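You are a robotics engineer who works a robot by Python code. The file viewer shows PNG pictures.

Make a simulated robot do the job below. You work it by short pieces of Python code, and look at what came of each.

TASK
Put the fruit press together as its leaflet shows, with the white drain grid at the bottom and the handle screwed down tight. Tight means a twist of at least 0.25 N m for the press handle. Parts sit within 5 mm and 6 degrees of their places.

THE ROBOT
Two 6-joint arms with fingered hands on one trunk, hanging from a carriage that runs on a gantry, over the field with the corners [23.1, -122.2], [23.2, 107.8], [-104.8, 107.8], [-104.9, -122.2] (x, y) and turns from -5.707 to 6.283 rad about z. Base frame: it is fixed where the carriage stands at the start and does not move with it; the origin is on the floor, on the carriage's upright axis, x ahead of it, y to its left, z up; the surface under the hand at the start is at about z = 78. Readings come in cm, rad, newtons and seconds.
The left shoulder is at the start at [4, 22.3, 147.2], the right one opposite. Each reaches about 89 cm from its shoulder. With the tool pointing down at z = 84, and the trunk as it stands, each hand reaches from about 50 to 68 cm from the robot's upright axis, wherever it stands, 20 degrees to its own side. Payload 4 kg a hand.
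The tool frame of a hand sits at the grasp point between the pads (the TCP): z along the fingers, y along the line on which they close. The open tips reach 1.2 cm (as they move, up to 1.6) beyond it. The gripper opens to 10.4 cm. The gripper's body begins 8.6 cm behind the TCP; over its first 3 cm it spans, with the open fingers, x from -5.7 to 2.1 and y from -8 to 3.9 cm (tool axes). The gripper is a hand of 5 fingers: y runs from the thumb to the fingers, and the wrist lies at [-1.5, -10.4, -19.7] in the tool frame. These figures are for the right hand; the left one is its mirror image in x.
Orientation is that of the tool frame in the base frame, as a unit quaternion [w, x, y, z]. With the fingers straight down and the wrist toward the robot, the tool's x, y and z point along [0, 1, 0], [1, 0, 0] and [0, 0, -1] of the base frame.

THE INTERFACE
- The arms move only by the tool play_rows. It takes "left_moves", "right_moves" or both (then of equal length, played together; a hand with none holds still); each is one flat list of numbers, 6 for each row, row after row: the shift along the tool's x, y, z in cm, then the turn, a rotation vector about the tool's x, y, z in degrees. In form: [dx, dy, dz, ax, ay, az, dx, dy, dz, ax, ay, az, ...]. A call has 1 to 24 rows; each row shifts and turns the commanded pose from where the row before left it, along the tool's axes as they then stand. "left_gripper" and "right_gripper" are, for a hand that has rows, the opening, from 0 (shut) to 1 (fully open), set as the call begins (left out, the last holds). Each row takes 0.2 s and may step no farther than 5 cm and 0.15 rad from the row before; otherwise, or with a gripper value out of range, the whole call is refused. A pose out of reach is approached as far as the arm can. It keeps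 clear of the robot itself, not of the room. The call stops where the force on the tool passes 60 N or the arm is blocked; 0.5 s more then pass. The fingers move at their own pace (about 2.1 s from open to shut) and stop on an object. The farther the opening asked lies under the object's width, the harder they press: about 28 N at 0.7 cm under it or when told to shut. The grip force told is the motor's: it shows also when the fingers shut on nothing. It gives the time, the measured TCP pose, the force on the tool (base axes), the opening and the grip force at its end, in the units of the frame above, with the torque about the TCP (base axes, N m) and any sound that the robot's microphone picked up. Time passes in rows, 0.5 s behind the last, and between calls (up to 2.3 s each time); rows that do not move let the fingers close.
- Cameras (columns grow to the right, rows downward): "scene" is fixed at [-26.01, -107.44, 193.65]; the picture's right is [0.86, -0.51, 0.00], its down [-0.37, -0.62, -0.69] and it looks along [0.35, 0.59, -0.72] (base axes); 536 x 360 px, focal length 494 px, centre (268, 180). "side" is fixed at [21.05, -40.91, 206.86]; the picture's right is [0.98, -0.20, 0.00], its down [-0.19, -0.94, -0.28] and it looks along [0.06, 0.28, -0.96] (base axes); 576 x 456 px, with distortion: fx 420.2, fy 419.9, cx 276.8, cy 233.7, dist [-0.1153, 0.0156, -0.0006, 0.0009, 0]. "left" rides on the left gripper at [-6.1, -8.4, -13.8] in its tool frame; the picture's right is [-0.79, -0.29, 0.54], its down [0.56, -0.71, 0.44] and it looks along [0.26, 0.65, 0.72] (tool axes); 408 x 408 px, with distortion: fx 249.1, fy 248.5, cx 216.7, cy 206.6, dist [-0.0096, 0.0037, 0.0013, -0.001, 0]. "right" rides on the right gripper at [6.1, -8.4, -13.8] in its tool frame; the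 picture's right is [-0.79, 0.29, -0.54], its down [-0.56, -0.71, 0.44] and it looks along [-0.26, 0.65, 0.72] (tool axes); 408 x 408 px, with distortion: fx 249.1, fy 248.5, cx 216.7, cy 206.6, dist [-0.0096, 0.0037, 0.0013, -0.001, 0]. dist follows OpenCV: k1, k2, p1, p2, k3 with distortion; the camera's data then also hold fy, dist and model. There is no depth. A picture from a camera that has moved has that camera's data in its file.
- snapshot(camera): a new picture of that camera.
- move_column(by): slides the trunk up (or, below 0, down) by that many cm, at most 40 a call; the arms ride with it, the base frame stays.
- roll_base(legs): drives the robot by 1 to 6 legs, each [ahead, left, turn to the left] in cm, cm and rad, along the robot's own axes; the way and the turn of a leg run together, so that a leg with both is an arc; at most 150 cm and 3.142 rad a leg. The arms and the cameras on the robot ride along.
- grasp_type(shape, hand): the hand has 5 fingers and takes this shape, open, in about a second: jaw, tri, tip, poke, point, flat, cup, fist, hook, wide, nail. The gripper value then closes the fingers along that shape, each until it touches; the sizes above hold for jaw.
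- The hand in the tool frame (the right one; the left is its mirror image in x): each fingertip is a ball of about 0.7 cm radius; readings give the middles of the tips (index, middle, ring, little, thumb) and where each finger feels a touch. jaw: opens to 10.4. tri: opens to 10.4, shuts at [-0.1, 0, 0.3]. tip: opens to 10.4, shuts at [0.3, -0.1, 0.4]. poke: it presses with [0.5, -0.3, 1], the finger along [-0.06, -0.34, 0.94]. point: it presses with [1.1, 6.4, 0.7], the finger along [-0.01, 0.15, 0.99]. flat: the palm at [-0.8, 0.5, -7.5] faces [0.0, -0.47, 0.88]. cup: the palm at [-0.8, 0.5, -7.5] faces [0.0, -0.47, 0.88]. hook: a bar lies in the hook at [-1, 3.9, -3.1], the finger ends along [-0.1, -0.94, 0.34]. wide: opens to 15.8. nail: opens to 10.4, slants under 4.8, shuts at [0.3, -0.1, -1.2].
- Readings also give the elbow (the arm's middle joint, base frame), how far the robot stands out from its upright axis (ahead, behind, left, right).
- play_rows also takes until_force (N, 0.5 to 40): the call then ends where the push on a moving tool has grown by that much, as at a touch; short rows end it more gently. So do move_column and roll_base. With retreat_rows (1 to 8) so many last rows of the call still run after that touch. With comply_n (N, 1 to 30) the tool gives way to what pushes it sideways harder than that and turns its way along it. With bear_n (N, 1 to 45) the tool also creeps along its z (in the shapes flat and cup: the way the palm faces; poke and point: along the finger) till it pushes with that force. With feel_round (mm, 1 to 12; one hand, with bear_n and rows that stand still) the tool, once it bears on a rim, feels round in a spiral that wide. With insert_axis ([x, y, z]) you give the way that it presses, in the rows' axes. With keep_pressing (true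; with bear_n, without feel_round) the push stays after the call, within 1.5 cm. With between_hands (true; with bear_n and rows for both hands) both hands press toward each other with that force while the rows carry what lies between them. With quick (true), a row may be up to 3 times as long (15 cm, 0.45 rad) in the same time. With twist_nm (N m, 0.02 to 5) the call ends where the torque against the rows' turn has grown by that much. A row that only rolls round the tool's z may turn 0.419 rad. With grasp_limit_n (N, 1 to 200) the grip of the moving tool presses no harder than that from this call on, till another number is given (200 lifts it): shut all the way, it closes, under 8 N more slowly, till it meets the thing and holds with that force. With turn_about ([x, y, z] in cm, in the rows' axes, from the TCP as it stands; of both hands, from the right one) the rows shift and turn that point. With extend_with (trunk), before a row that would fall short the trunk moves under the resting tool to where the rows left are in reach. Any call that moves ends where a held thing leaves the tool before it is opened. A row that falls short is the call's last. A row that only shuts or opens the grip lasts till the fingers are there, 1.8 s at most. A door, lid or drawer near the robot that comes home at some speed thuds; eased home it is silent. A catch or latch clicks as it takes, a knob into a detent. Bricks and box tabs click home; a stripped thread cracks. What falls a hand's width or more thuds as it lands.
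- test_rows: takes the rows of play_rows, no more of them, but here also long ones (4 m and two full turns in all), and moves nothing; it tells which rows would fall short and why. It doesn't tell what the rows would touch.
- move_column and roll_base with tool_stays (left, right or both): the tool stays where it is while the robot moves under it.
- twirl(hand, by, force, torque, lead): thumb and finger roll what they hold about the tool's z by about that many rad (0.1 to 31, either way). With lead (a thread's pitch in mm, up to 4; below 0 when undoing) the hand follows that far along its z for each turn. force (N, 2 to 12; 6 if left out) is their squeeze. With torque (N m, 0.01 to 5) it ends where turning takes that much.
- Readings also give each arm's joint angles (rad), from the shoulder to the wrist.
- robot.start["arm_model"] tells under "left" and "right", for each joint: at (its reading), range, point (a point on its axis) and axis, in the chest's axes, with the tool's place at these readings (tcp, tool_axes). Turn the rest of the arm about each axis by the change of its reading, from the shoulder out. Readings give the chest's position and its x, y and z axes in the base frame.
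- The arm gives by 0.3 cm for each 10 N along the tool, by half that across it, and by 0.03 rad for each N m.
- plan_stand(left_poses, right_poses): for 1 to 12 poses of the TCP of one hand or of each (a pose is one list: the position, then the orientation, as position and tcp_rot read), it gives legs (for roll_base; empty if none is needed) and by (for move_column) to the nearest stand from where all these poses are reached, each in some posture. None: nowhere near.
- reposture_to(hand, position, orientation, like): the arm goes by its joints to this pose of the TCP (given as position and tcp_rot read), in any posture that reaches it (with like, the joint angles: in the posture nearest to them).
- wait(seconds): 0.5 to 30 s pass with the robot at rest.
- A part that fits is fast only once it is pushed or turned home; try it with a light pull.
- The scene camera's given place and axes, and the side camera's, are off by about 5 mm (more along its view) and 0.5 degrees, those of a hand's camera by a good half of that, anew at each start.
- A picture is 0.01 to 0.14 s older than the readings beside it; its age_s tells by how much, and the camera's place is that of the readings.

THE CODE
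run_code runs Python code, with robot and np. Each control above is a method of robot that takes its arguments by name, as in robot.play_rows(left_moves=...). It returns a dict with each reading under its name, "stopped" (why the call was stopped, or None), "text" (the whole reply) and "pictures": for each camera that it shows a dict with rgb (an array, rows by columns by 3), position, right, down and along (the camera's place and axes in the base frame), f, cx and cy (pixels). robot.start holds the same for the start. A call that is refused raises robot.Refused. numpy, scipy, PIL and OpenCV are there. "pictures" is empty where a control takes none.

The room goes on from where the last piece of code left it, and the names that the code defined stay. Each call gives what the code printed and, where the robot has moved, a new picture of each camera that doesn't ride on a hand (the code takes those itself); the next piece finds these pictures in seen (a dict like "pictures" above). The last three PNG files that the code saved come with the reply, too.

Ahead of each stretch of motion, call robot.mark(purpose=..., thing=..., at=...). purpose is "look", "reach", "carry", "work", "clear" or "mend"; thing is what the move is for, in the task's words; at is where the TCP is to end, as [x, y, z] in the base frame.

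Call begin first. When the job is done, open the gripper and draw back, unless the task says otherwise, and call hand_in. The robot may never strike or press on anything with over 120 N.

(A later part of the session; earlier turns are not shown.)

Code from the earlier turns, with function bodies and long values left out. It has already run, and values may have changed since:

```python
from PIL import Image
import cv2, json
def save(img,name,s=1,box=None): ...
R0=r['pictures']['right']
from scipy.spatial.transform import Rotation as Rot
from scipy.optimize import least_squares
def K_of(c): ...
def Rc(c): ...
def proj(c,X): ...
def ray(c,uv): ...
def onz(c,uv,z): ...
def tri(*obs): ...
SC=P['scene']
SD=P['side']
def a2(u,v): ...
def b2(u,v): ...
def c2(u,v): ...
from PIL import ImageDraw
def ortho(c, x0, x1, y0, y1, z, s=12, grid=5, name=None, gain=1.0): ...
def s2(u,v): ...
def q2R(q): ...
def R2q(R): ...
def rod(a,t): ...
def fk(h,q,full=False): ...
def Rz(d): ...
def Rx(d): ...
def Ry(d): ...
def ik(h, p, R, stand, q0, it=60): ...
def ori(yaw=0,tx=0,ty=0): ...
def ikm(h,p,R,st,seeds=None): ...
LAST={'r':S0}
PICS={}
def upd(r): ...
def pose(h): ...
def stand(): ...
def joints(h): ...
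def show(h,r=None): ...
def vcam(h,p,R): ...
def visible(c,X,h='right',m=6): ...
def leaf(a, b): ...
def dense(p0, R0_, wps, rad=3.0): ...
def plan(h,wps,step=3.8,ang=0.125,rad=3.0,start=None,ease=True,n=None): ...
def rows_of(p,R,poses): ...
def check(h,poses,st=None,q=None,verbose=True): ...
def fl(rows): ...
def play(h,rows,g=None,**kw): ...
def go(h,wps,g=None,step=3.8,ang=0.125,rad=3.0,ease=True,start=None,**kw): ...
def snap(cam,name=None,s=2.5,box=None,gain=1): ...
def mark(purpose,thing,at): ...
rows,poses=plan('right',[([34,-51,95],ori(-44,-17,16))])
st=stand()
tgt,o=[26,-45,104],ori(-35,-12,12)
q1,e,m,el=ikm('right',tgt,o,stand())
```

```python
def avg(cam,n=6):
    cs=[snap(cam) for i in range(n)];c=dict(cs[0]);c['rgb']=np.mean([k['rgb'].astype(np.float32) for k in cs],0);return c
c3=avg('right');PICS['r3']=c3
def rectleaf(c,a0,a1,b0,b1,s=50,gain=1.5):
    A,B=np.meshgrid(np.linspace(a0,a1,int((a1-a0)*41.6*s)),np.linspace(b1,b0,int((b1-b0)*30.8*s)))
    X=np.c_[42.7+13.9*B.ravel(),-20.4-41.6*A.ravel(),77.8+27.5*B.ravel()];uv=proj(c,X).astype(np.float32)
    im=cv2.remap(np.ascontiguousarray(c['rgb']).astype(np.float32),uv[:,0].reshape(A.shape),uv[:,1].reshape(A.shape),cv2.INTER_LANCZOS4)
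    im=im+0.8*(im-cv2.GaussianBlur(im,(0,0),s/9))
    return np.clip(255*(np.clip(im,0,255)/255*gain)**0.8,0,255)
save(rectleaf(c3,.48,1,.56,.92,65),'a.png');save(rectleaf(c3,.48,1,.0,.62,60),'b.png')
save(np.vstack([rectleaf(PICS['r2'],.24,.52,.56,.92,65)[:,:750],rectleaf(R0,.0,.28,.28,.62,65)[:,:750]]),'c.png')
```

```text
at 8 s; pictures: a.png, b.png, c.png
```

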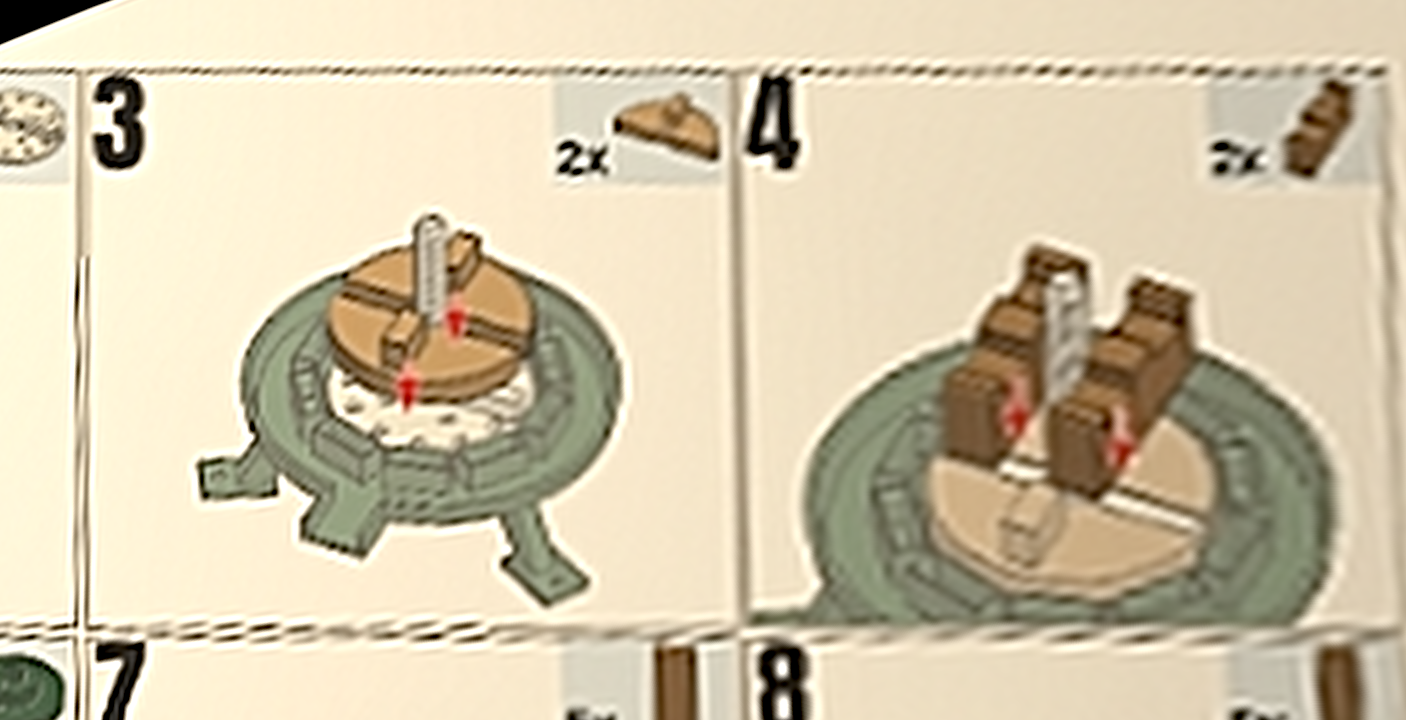

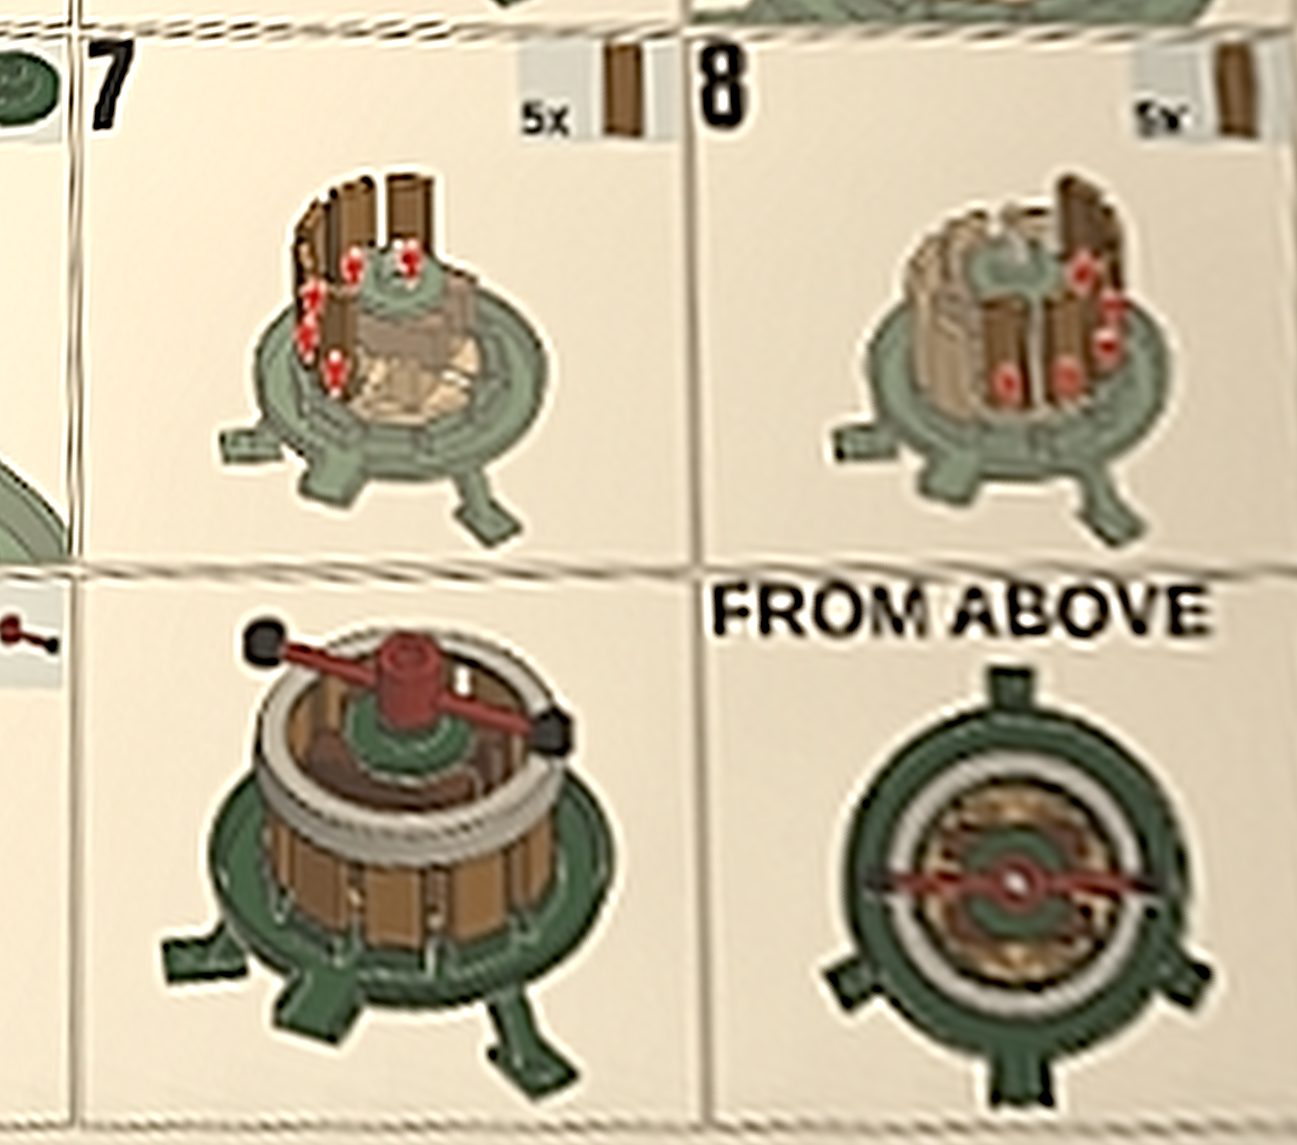

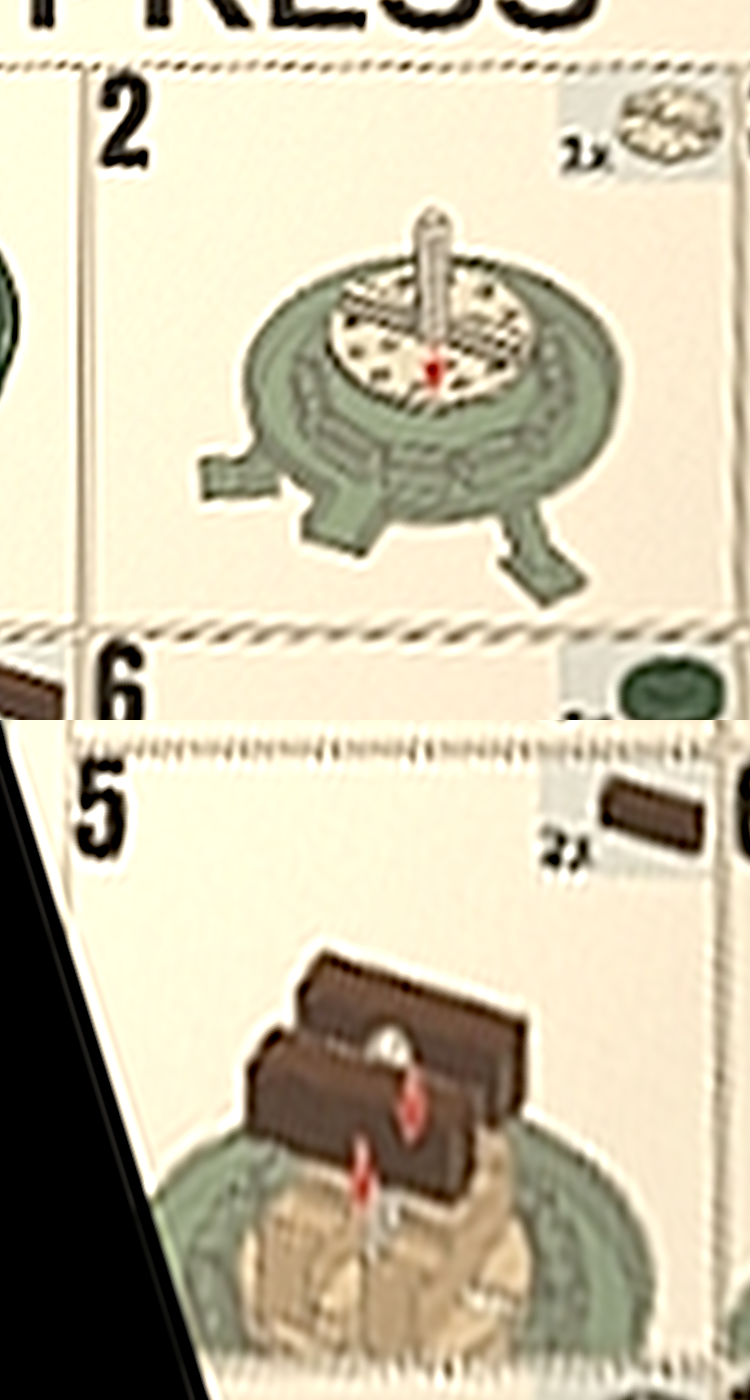

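```python
def d2(u,v): return (190+u/6-.5,200+v/6-.5)
for u,v in [(b2(412,678),d2(494,177)),(b2(447,760),d2(521,263)),(b2(271,742),d2(309,213)),(b2(306,824),d2(333,300))]: print(tri((SD,u),(SC,v)))
print('rib',tri((SD,b2(346,648)),(SC,d2(356,130))),tri((SD,b2(374,857)),(SC,d2(476,311))))
mark('reach','white drain grid',[15,-36.2,79.5])
r=upd(robot.grasp_type(shape='tri',hand='right'));print(r['right_fingertips'])
r=go('right',[([19,-40,90],ori(15))],g=0.36);print(r['right_fingertips'])
c=snap('right','r4')
```

```text
(array([ 20.03, -28.81,  77.05]), [1.3115735803920892, 1.311573580392101])
(array([ 20.25, -33.27,  74.73]), [0.1762924582764256, 0.17629245827643264])
(array([ 10.31, -30.64,  82.4 ]), [0.031128708946746467, 0.031128708946754114])
(array([ 10.4 , -34.97,  80.45]), [1.071607998376642, 1.0716079983766424])
rib (array([ 15.47, -25.8 ,  80.13]), [0.010310867077221222, 0.010310867077210373]) (array([ 14.91, -38.21,  80.46]), [0.04185517456026122, 0.041855174560269506])
[[1.06, 5.82, 0.26], [-1.05, 5.91, 0.45], [-2.66, -0.75, -5.09], [-4.24, -0.98, -5.57], [-0.01, -5.94, 0.11]]
n 11 err 0.01 margin 0.80 maxstep 0.13 min|q5| 0.43 q [-0.04  0.87  0.    1.36  1.23 -0.83 -0.58]
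right t 11.8 p [ 19.31 -40.16  89.99] z [ 0. -0. -1.] yaw 15.1 F [-0.3, 0.5, 0.1] T [0.01, 0.0, 0.03] w 3.66 g 0.2 stop None
[[0.79, 2.52, 0.36], [-1.03, 2.59, 0.4], [-2.63, -0.8, -5.49], [-4.17, -0.86, -6.22], [-0.02, -2.75, 0.3]]
at 12 s; pictures: scene, side, r4.png
```

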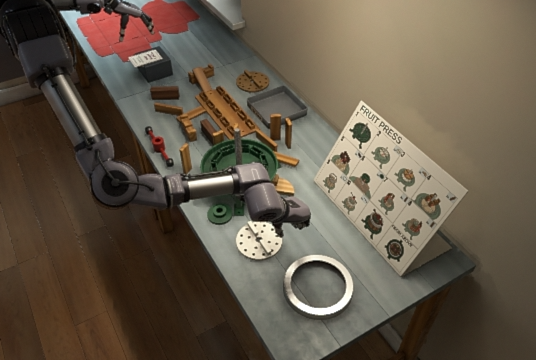

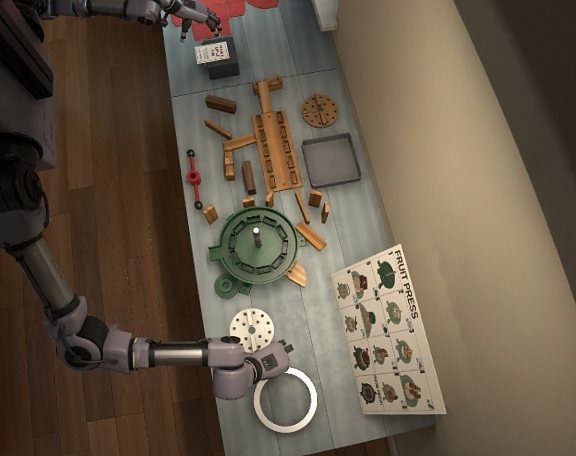

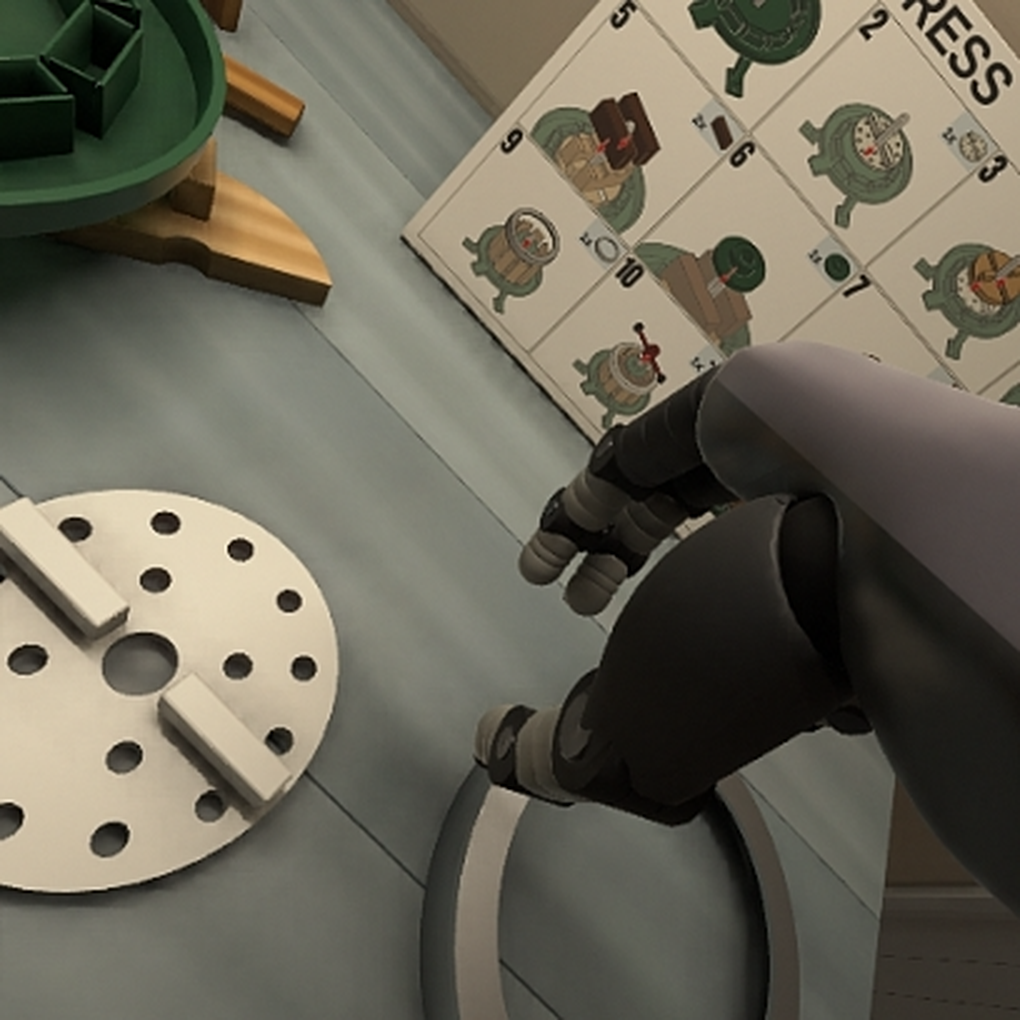

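```python
from scipy.sparse import lil_matrix
PICS['SD']=SD;PICS['SC']=SC
PICS['SD']=avg('side');PICS['SC']=avg('scene');PICS['r4']=avg('right')
def kind(n): return {'SD':'side','SC':'scene'}.get(n[:2],'right' if n[0] in 'rR' else 'left')
COR={k:np.zeros(6) for k in('side','scene','left','right')}; PCOR={}
def apply(c,x):
    c=dict(c);A=Rc(c);U,_,V=np.linalg.svd(A);A=U@V
    c['position']=np.array(c['position'])+A.T@x[3:];A=Rot.from_rotvec(x[:3]).as_matrix()@A;c['right'],c['down'],c['along']=A;return c
def C(n): return apply(PICS[n],COR[kind(n)]+PCOR.get(n,0))
OBS={}  # point -> {pic:uv}
def gray(c): return cv2.cvtColor(np.asarray(c['rgb'],np.float32),cv2.COLOR_RGB2GRAY)
def leafimg(n,s=14):
    c=C(n);A,B=np.meshgrid(np.arange(0,41.6,1/s)/41.6,1-np.arange(0,30.8,1/s)/30.8)
    X=np.c_[42.7+13.9*B.ravel(),-20.4-41.6*A.ravel(),77.8+27.5*B.ravel()];uv=proj(c,X).astype(np.float32)
    ok=visible(c,X)[0] if kind(n)=='right' else np.ones(len(X),bool)
    im=cv2.remap(gray(c),uv[:,0].reshape(A.shape),uv[:,1].reshape(A.shape),cv2.INTER_CUBIC)
    return cv2.GaussianBlur(im,(0,0),1.2),ok.reshape(A.shape),uv.reshape(*A.shape,2)
names=['R0','r1','r2','r3','r4','SC','SD'];LI={n:leafimg(n) for n in names}
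cent=[(a,b) for a in(.14,.38,.62,.86) for b in(.17,.45,.72)]+[(.1,.94),(.3,.94),(.27,.84),(.51,.84),(.75,.84),(.27,.56),(.51,.56),(.75,.56),(.27,.28),(.8,.29),(.92,.29)]
for i,(a,b) in enumerate(cent):
    x=int(a*41.6*14);y=int((1-b)*30.8*14);w=30 if i<12 else 20
    av=[n for n in names if LI[n][1][max(y-w-5,0):y+w+5,x-w-5:x+w+5].all()]
    ref=[n for n in('r3','r2','r4','R0') if n in av]
    if not ref or len(av)<2: continue
    T=LI[ref[0]][0][max(y-w,0):y+w,x-w:x+w];oy=y-max(y-w,0);o={}
    for n in av:
        x0=max(x-w-20,0);y0=max(y-w-20,0);M=cv2.matchTemplate(LI[n][0][y0:y+w+20,x0:x+w+20],T,cv2.TM_CCOEFF_NORMED)
        _,mx,_,(px,py)=cv2.minMaxLoc(M)
        if mx<.85 or not(0<px<M.shape[1]-1 and 0<py<M.shape[0]-1): continue
        fx=px+.5*(M[py,px-1]-M[py,px+1])/(M[py,px-1]-2*mx+M[py,px+1]);fy=py+.5*(M[py-1,px]-M[py+1,px])/(M[py-1,px]-2*mx+M[py+1,px])
        X=np.array([[x0+fx+w]],np.float32);Y=np.array([[y0+fy+oy]],np.float32)
        o[n]=cv2.remap(LI[n][2],X,Y,cv2.INTER_LINEAR)[0,0].astype(float)
    if len(o)>1: OBS['lf%d'%i]=o
print({k:list(v) for k,v in OBS.items()})
def blob(n,uv,rad,dark=True):
    g=gray(PICS[n]);uv=np.array(uv,float)
    for it in range(4):
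        Y,X=np.mgrid[:g.shape[0],:g.shape[1]];m=np.hypot(X-uv[0],Y-uv[1])<=rad;v=g[m]*(1 if dark else -1)
        hi=np.percentile(v,80);lo=v.min();w=np.clip((hi-v)/(hi-lo)*1.6-.2,0,1);uv=np.array([(X[m]*w).sum(),(Y[m]*w).sum()])/w.sum()
    return uv
def p25(u,v,s=2.5): return np.array([u/s-.5,v/s-.5])
# grid holes from r4, found in the others by projection
h4=[(165,522),(240,549),(289,600),(303,667),(110,838),(156,579),(237,665),(124,757),(28,659)]
for i,u in enumerate(h4):
    uv=blob('r4',p25(*u),10);X=onz(C('r4'),uv,78.6);o={'r4':uv}
    for n,rad in(('r1',5),('SD',3),('SC',3)):
        p=proj(C(n),X)[0]
        if n=='r1' and not(3<p[1]<403): continue
        o[n]=blob(n,p,rad)
    OBS['gh%d'%i]=o;print(i,X,{n:(v-proj(C(n),X)[0]) for n,v in o.items()})
```

```text
{'lf0': ['r1', 'r4', 'SC', 'SD'], 'lf1': ['R0', 'r1', 'r4', 'SC', 'SD'], 'lf2': ['R0', 'SC', 'SD'], 'lf3': ['R0', 'r1', 'r2', 'r4', 'SC', 'SD'], 'lf4': ['R0', 'r1', 'r2', 'r4', 'SC', 'SD'], 'lf5': ['R0', 'r2', 'r4', 'SC', 'SD'], 'lf6': ['R0', 'r2', 'r3', 'SC', 'SD'], 'lf7': ['r2', 'r3', 'SC', 'SD'], 'lf8': ['r2', 'r3', 'SC', 'SD'], 'lf9': ['r2', 'r3', 'SC', 'SD'], 'lf10': ['r2', 'r3', 'SC', 'SD'], 'lf11': ['r2', 'r3', 'SC', 'SD'], 'lf12': ['R0', 'r1', 'SC', 'SD'], 'lf13': ['r2', 'SC'], 'lf14': ['R0', 'SC', 'SD'], 'lf15': ['R0', 'r2', 'SC', 'SD'], 'lf16': ['r2', 'r3', 'SC', 'SD'], 'lf17': ['R0', 'r4', 'SC', 'SD'], 'lf18': ['R0', 'r2', 'r4', 'SC', 'SD'], 'lf19': ['r2', 'r3', 'SC', 'SD'], 'lf20': ['R0', 'r1', 'r4', 'SC', 'SD'], 'lf21': ['r2', 'r3', 'SC'], 'lf22': ['R0', 'r2', 'r3', 'SC']}
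0 [ 19.11 -28.59  78.6 ] {'r4': array([0., 0.]), 'r1': array([0.93, 2.17]), 'SD': array([-0.61, -1.07]), 'SC': array([-0.5 , -0.61])}
1 [ 20.44 -31.07  78.6 ] {'r4': array([0., 0.]), 'r1': array([0.76, 2.12]), 'SD': array([-0.81, -1.13]), 'SC': array([ 2.74, -0.98])}
2 [ 20.34 -33.88  78.6 ] {'r4': array([0., 0.]), 'r1': array([0.51, 2.09]), 'SD': array([-0.87, -1.29]), 'SC': array([ 2.73, -2.93])}
3 [ 18.86 -36.27  78.6 ] {'r4': array([0., 0.]), 'r1': array([0.54, 1.76]), 'SD': array([-0.77, -1.44]), 'SC': array([-0.9 , -1.16])}
4 [ 11.18 -36.02  78.6 ] {'r4': array([0., 0.]), 'SD': array([-0.69, -1.18]), 'SC': array([-0.08, -1.35])}
5 [ 17.39 -30.2   78.6 ] {'r4': array([0., 0.]), 'r1': array([0.97, 2.  ]), 'SD': array([-0.68, -1.12]), 'SC': array([-0.37, -0.85])}
6 [ 17.24 -34.55  78.6 ] {'r4': array([0., 0.]), 'r1': array([0.6 , 1.75]), 'SD': array([-0.76, -1.25]), 'SC': array([-0.42, -1.07])}
7 [ 12.91 -34.41  78.6 ] {'r4': array([0., 0.]), 'SD': array([-0.21, -1.34]), 'SC': array([-0.14, -1.24])}
8 [ 13.04 -30.06  78.6 ] {'r4': array([0., 0.]), 'SD': array([-0.2 , -1.22]), 'SC': array([ 0.09, -1.12])}
at 12 s; pictures: none, as the robot has not moved
```

```python
for k in('gh1','gh2'): OBS[k].pop('SC')
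OBS['sptop']={'r1':blob('r1',p25(27,642),11,False),'SD':blob('SD',b2(380,250),4.5,False),'SC':np.array(c2(641,480))}
OBS['foot']={'r1':p25(146,932),'SD':blob('SD',b2(323,552),2),'SC':blob('SC',c2(655,973),2)}
OBS['hpc']={'r1':p25(336,686),'r4':p25(331,285),'SC':np.array(c2(986,857)),'SD':np.array(b2(622,535))}
OBS['rh1']={'L0':blob('L0',p25(952,858),7),'l1':blob('l1',p25(927,289),5),'SD':blob('SD',a2(496,383),2.5),'SC':blob('SC',c2(485,261),2.5)}
# brown grid holes for the left camera
for i,u in enumerate([(770,446),(726,455),(689,480),(666,516),(684,590),(724,610),(773,607),(820,580),(845,536),(842,491),(801,531)]):
    uv=blob('L0',p25(*u),6);X=onz(C('L0'),uv,78.4);o={'L0':uv}
    for n,rad in(('l1',4),('SD',2.8)):
        o[n]=blob(n,proj(C(n),X)[0],rad)
    OBS['bh%d'%i]=o
PTS={};ZPRI={}
def BA(verbose=True):
    ks=list(OBS);pn=sorted({n for o in OBS.values() for n in o if kind(n) in('left','right')});ck=list(COR)
    X0=np.array([tri(*[(C(n),uv) for n,uv in OBS[k].items()])[0] for k in ks])
    allp=sorted({n for o in OBS.values() for n in o});idx={n:[i for i,k in enumerate(ks) if n in OBS[k]] for n in allp}
    UV={n:np.array([OBS[ks[i]][n] for i in idx[n]]) for n in allp}
    sg={'side':[.009]*3+[.5,.5,.8],'scene':[.009]*3+[.5,.5,.8],'left':[.005]*3+[.28]*3,'right':[.005]*3+[.28]*3}
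    def f(x):
        co=x[:24].reshape(4,6);pc=x[24:24+6*len(pn)].reshape(-1,6);X=x[24+6*len(pn):].reshape(-1,3);res=[]
        for n in allp:
            c=apply(PICS[n],co[ck.index(kind(n))]+(pc[pn.index(n)] if n in pn else 0));e=(proj(c,X[idx[n]])-UV[n]).ravel()/.35
            res.append(np.sign(e)*np.sqrt(2*(np.sqrt(1+e*e)-1)))
        res+= [co[i]/np.array(sg[k]) for i,k in enumerate(ck)]+[(pc/np.array([.0012]*3+[.04]*3)).ravel()]
        res+= [[(X[ks.index(k),2]-z)/s] for k,(z,s) in ZPRI.items()]
        return np.concatenate(res)
    x0=np.r_[np.concatenate([COR[k] for k in ck]),np.concatenate([PCOR.get(n,np.zeros(6)) for n in pn]),X0.ravel()]
    s=least_squares(f,x0,x_scale='jac',max_nfev=40);x=s.x;sd=np.sqrt(np.diag(np.linalg.inv(s.jac.T@s.jac)))
    for i,k in enumerate(ck):
        COR[k]=x[6*i:6*i+6]
        if verbose: print(k,np.degrees(COR[k][:3]),COR[k][3:],'sd',np.degrees(sd[6*i:6*i+3]),sd[6*i+3:6*i+6])
    for i,n in enumerate(pn): PCOR[n]=x[24+6*i:30+6*i]
    for k,X in zip(ks,x[24+6*len(pn):].reshape(-1,3)): PTS[k]=X
    if verbose:
        print({n:round(float(np.sqrt(np.mean((proj(C(n),[PTS[ks[i]] for i in idx[n]])-UV[n])**2))),2) for n in allp})
        print('bad',[(k,n,np.round(proj(C(n),PTS[k])[0]-uv,1)) for k in ks for n,uv in OBS[k].items() if np.linalg.norm(proj(C(n),PTS[k])[0]-uv)>1.2])
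BA()
for k in PTS:
    if not k.startswith('lf'): print(k,PTS[k])
```

```text
side [ 0.1  -0.08 -0.06] [-0.22  0.16 -0.17] sd [0.13 0.15 0.1 ] [0.32 0.3  0.23]
scene [-0.08  0.04 -0.32] [ 0.09  0.28 -0.63] sd [0.13 0.14 0.11] [0.37 0.36 0.24]
left [-0.02 -0.05 -0.06] [-0.02  0.07 -0.11] sd [0.19 0.23 0.18] [0.21 0.21 0.24]
right [0.04 0.02 0.  ] [-0.16  0.04 -0.01] sd [0.1  0.12 0.1 ] [0.11 0.13 0.16]
{'L0': 0.49, 'R0': 0.05, 'SC': 0.09, 'SD': 0.52, 'l1': 0.18, 'r1': 0.09, 'r2': 0.05, 'r3': 0.04, 'r4': 0.05}
bad [('bh6', 'SD', array([-0.5, -1.8])), ('bh8', 'SD', array([ 0.2, -4.1])), ('bh9', 'L0', array([-0. , -2.3]))]
gh0 [ 18.78 -28.69  79.02]
gh1 [ 20.07 -31.12  79.03]
gh2 [ 19.97 -33.88  79.04]
gh3 [ 18.53 -36.21  79.02]
gh4 [ 11.01 -35.97  79.07]
gh5 [ 17.09 -30.27  79.04]
gh6 [ 16.95 -34.53  79.01]
gh7 [ 12.71 -34.39  79.02]
gh8 [ 12.84 -30.14  79.08]
sptop [21.72 -8.21 99.72]
foot [ 14.9  -20.    78.62]
hpc [ 33.21 -22.57  79.62]
rh1 [34.   37.88 79.17]
bh0 [55.84 33.15 79.14]
bh1 [57.18 35.53 79.18]
bh2 [57.17 38.3  79.19]
bh3 [55.81 40.67 79.17]
bh4 [51.32 41.98 79.28]
bh5 [48.3  40.65 79.18]
bh6 [47.11 38.22 78.94]
bh7 [46.93 35.52 79.19]
bh8 [48.41 33.08 79.  ]
bh9 [51.68 31.45 78.77]
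bh10 [50.   34.76 79.16]
at 12 s; pictures: none, as the robot has not moved
```

```python
for k in('bh6','bh8'): OBS[k].pop('SD')
OBS.pop('bh9');BA(False)
def T3(*a): return tri(*[(C(n),uv) for n,uv in a])
print(T3(('r4',p25(25,497)),('r1',p25(247,957))),T3(('r4',p25(129,606)),('r1',p25(313,988))),T3(('r4',p25(97,630)),('r1',p25(305,1007))))
print(onz(C('r4'),[p25(162,697),p25(192,673),p25(290,773),p25(261,800)],80.7))
ortho(C('r4'),7,36,-40,-10,79.1,36,1,'a.png',1.2)
ortho(C('r1'),8,36,-22,6,85.6,40,1,'b.png',1.8)
ortho(C('SD'),5,37,-23,9,85.6,32,1,'c.png',1.5);
```

```text
(array([ 15.67, -26.01,  80.38]), [0.05499708402936949, 0.05499708402936592]) (array([ 15.5 , -30.81,  80.37]), [0.0532945485414003, 0.05329454854140653]) (array([ 14.45, -30.86,  80.22]), [0.0076531311386672215, 0.007653131138664227])
[[ 14.26 -33.85  80.7 ]
 [ 15.33 -33.86  80.7 ]
 [ 15.2  -38.42  80.7 ]
 [ 14.08 -38.34  80.7 ]]
at 12 s; pictures: a.png, b.png, c.png
```

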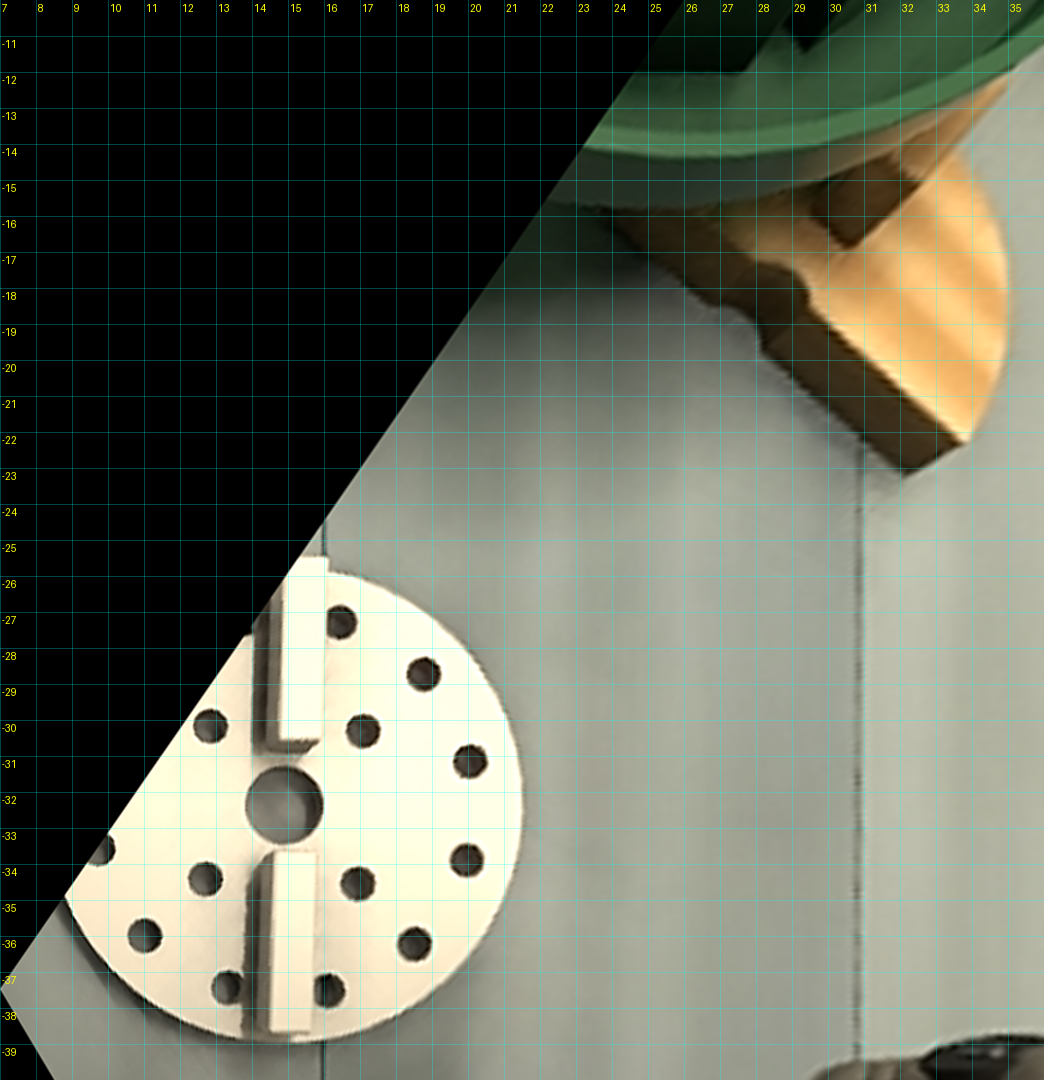

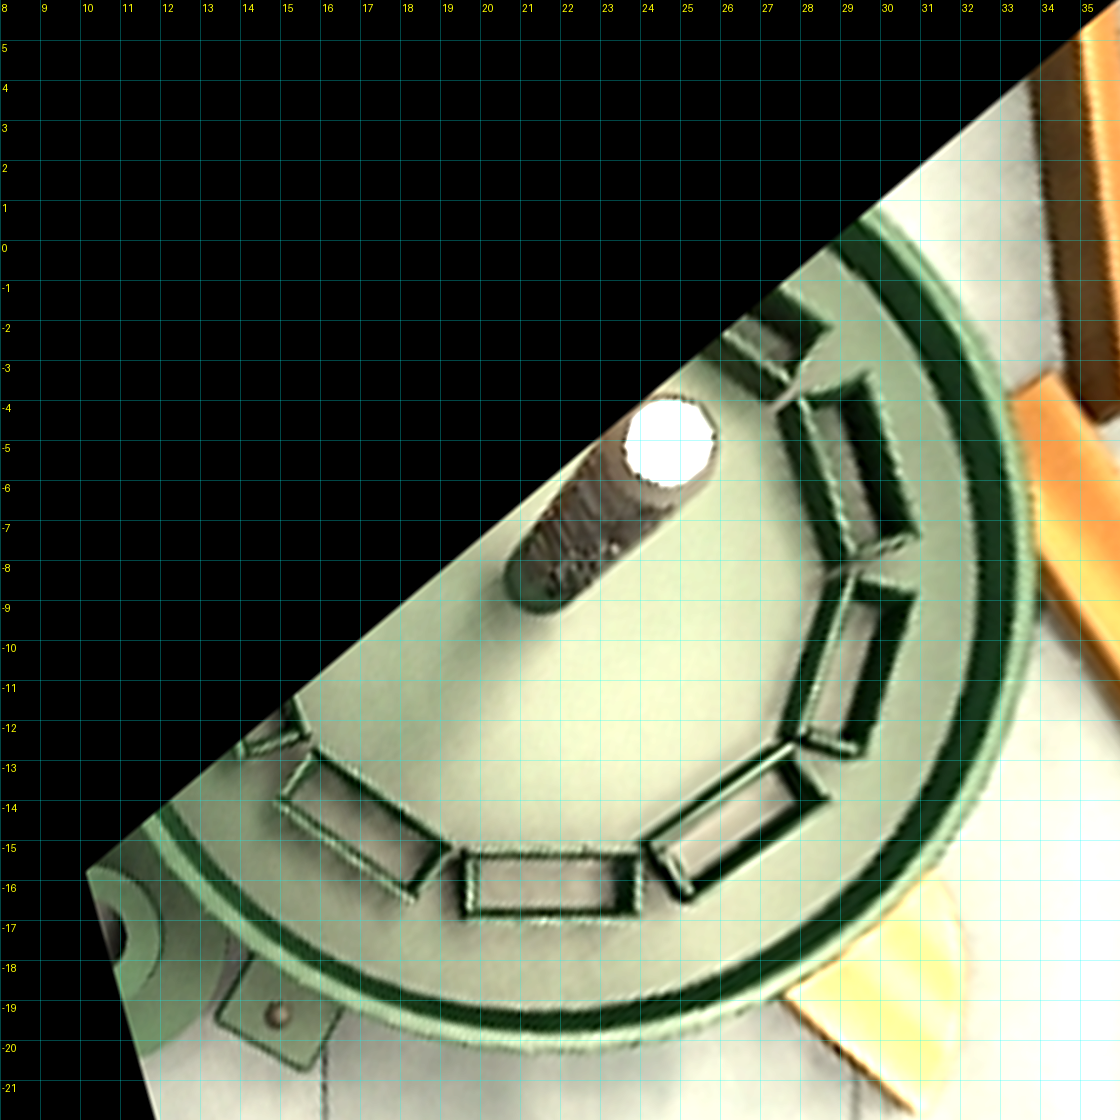

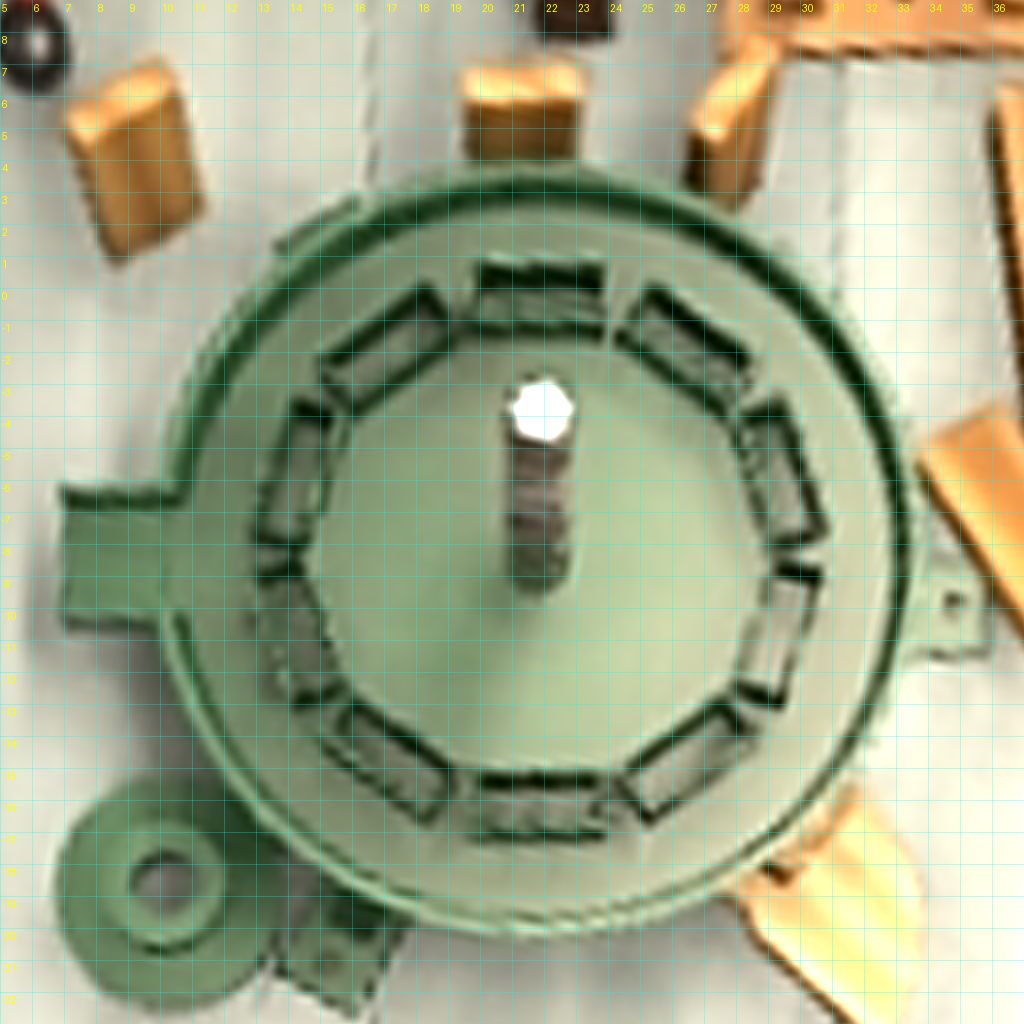

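```python
Rg=ori(-1.75)
r=go('right',[([14.76,-36.65,84],Rg),([14.76,-36.65,81.3],Rg)],g=0.27);print(r['right_fingertips'])
snap('right','r5')
def tips(h):
    p,R=pose(h);return p+np.array(LAST['r'][h+'_fingertips'])@R.T
print(tips('right'))
def overlay(n,X,name,s=2.5,box=None,lines=None,gain=1):
    c=C(n);box=box or(0,0,c['rgb'].shape[1],c['rgb'].shape[0]);im=Image.fromarray(np.clip(c['rgb']*float(gain),0,255).astype(np.uint8)).crop(box);im=im.resize((int(im.width*s),int(im.height*s)),Image.LANCZOS);d=ImageDraw.Draw(im)
    f=lambda X:(proj(c,X)+.5-np.array(box[:2]))*s
    if X is not None:
        for u,v in f(X): d.ellipse([u-2,v-2,u+2,v+2],fill=(255,0,0))
    for L in lines or []: d.line([tuple(x) for x in f(L)],fill=(0,255,255),width=1)
    im.save(name)
def circ(c,r,z=None,n=48):
    t=np.linspace(0,2*np.pi,n+1);return np.c_[c[0]+r*np.cos(t),c[1]+r*np.sin(t),np.full(n+1,c[2] if z is None else z)]
overlay('r5',np.vstack([tips('right')]+[PTS['gh%d'%i] for i in range(9)]),'r5.png',lines=[circ([14.89,-32.35,79.1],1.07),circ([14.89,-32.35,79.1],6.6)])
```

```text
n 5 err 0.01 margin 0.95 maxstep 0.19 min|q5| 0.60 q [-0.17  0.66  0.    1.37  0.8  -0.6  -0.17]
right t 13.4 p [ 14.62 -36.45  81.3 ] z [-0.01  0.   -1.  ] yaw -1.9 F [0.4, 0.6, 0.3] T [-0.01, 0.02, 0.01] w 2.63 g 0.0 stop None
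[[0.74, 2.08, 0.38], [-0.97, 2.09, 0.41], [-2.63, -0.8, -5.49], [-4.2, -0.99, -6.18], [0.01, -2.18, 0.28]]
[[ 16.72 -35.78  80.9 ]
 [ 16.67 -37.49  80.87]
 [ 13.78 -39.07  86.79]
 [ 13.54 -40.63  87.48]
 [ 12.44 -36.37  81.04]]
at 13 s; pictures: scene, side, r5.png
```

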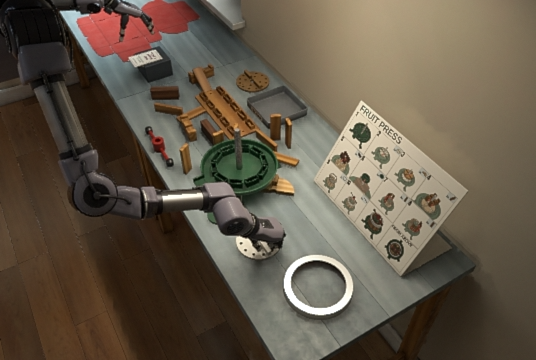

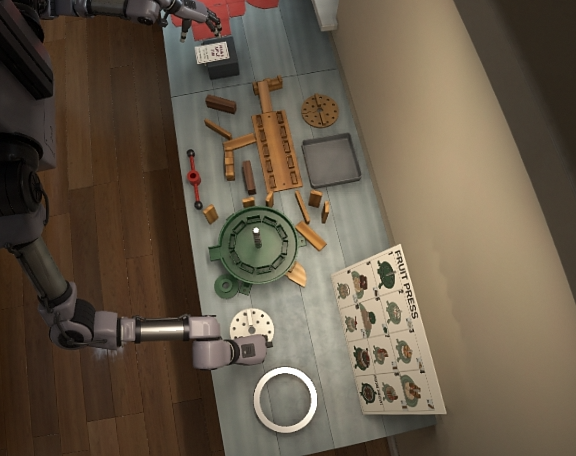

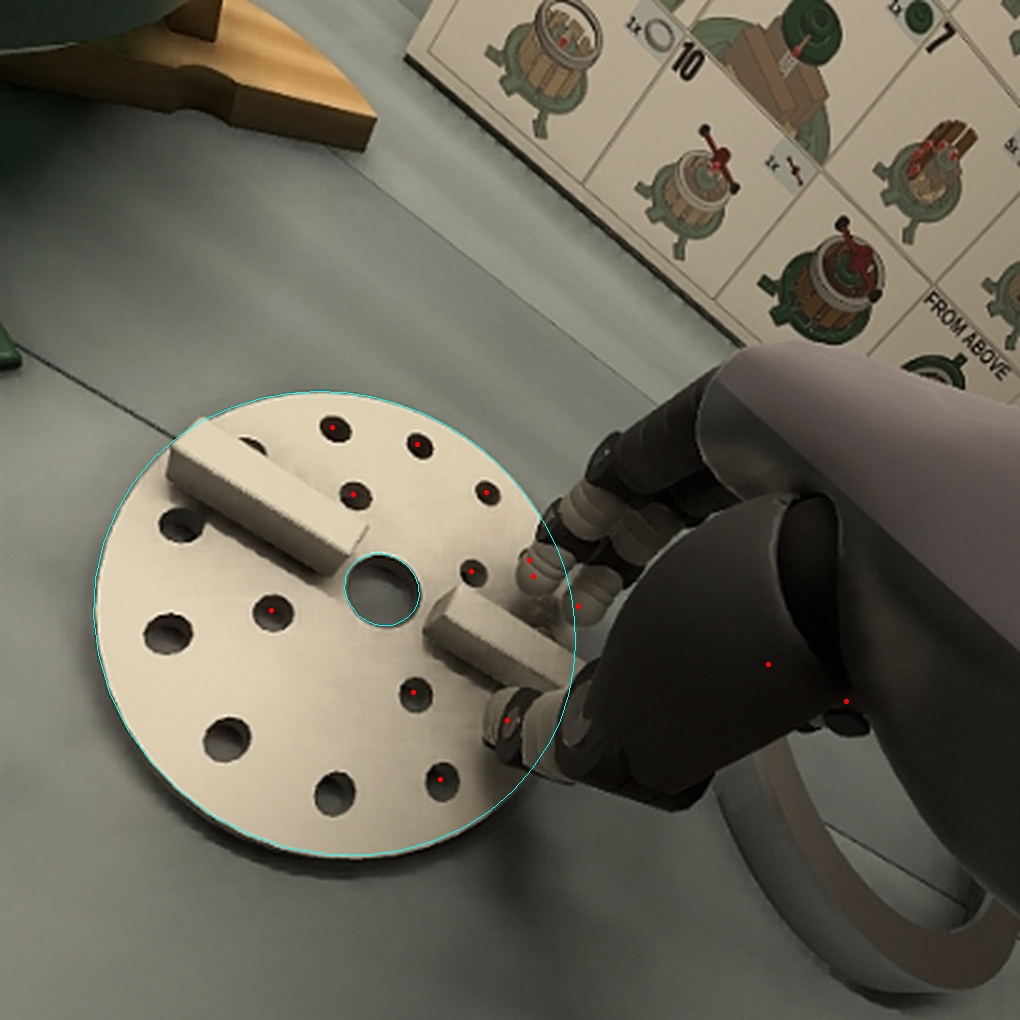

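```python
r=go('right',[([14.76,-36.65,79.9],Rg)],step=0.3,ease=False,until_force=2.5);print(r['text']);print(tips('right'))
```

```text
n 5 err 0.00 margin 0.98 maxstep 0.02 min|q5| 0.59 q [-0.14  0.63  0.    1.31  0.82 -0.59 -0.22]
right t 15.1 p [ 14.78 -36.67  80.27] z [-0. -0. -1.] yaw -1.9 F [-0.6, 0.7, 1.0] T [-0.03, 0.01, -0.01] w 2.63 g 0.0 stop stopped in row 5 (right hand): the force on the tool changed by as much as was asked; the commanded pose now lies on the row's line, as far along as the tool got
    right_touch: [-, -, -, -, [0.43, -2.45, 1.15]]
time_s: 15.1
left_position: [15.77, 60.16, 98.05]
left_tcp_rot: [0.0, 0.707, 0.707, 0.0]
left_contact_force: [-0.1, 0.7, -0.3]
left_torque: [-0.02, 0.03, -0.01]
left_width: 10.4
left_gripper_force: 0.1
left_shape: jaw
left_fingertips: [[-1.09, 5.75, 0.25], [1.01, 5.89, 0.42], [3.09, 5.84, -0.01], [5.54, 5.52, -1.78], [-0.06, -5.85, 0.27]]
left_joint angles: [-0.368, 0.848, 0.0, 2.077, 0.504, -0.962, 0.459]
left_elbow: [-26.0, 65.29, 118.69]
right_position: [14.78, -36.67, 80.27]
right_tcp_rot: [0.001, 0.719, 0.695, -0.001]
right_contact_force: [-0.6, 0.7, 1.0]
right_torque: [-0.03, 0.01, -0.01]
right_width: 2.63
right_gripper_force: 0.0
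right_shape: tri
right_fingertips: [[0.74, 2.08, 0.38], [-0.97, 2.09, 0.41], [-2.63, -0.8, -5.49], [-4.2, -0.99, -6.18], [0.01, -2.18, 0.28]]
right_touch: [-, -, -, -, [0.43, -2.45, 1.15]]
right_joint angles: [-0.15, 0.637, 0.0, 1.328, 0.798, -0.592, -0.201]
right_elbow: [-21.97, -25.69, 113.42]
right joints allow a turn about the tool's z of: [2.618, -1.047]
trunk travel left (down, up): [-66.4, 13.6]
robot x, y, heading: [-25.12, 17.47, 0.001]
stands out: [48.4, 9.4, 56.1, 60.2]
chest position: [-25.01, 17.36, 141.08]
chest axes: [[1.0, 0.0001, 0.0], [-0.0001, 1.0, 0.0], [0.0, 0.0, 1.0]]
stopped in row 5 (right hand): the force on the tool changed by as much as was asked; the commanded pose now lies on the row's line, as far along as the tool got
[[ 16.88 -36.    79.89]
 [ 16.84 -37.71  79.86]
 [ 13.89 -39.26  85.77]
 [ 13.65 -40.82  86.46]
 [ 12.6  -36.59  79.99]]
at 15 s; pictures: scene, side
```

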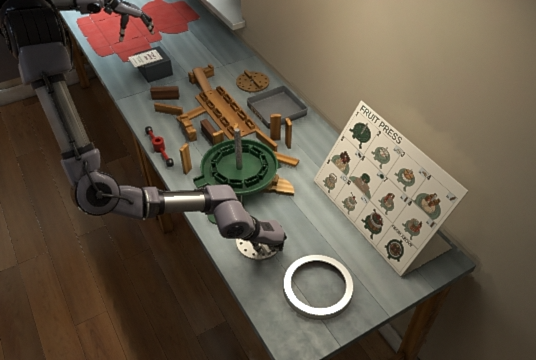

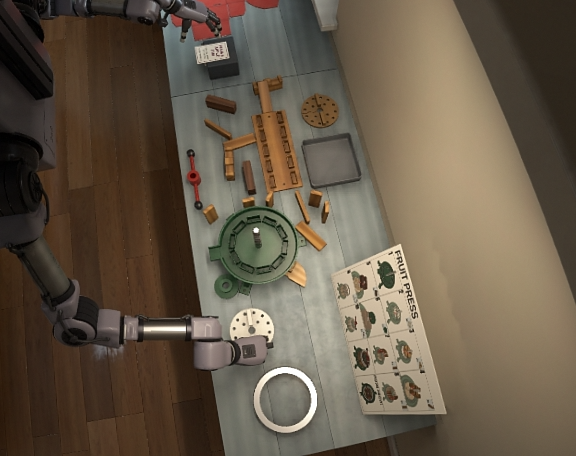

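```python
def grip(h,g,**kw):
    r=play(h,np.zeros((1,6)),g,**kw);print(r[h+'_fingertips']);return r
r=grip('right',0,grasp_limit_n=22)
snap('right','r6a')
mark('carry','white drain grid',[21.7,-12.5,86])
r=go('right',[([14.9,-36.5,85],Rg)],step=1.5)
snap('right','r6')
```

```text
right t 16.4 p [ 14.75 -36.66  80.25] z [-0. -0. -1.] yaw -1.9 F [-0.1, -0.1, 0.4] T [0.0, -0.03, 0.01] w 0.73 g 22.0 stop None
    right_touch: [[0.65, 0.53, 0.37], [-1.03, 0.55, 0.42], -, -, [-0.04, -0.8, 0.28]]
[[0.58, 0.97, 0.42], [-1.03, 1.0, 0.35], [-2.62, -0.7, -5.58], [-4.2, -0.99, -6.18], [-0.01, -1.27, 0.24]]
n 5 err 0.01 margin 0.91 maxstep 0.05 min|q5| 0.60 q [-0.24  0.74  0.    1.51  0.76 -0.64 -0.02]
right t 17.7 p [ 15.02 -36.51  84.96] z [ 0. -0. -1.] yaw -1.6 F [-0.5, -0.1, -1.0] T [-0.03, 0.02, -0.02] w 0.49 g 22.0 stop None
    right_touch: [[0.59, 0.51, 0.35], [-1.03, 0.54, 0.39], -, -, [-0.08, -0.58, 0.24]]
at 18 s; pictures: scene, side, r6a.png, r6.png
```

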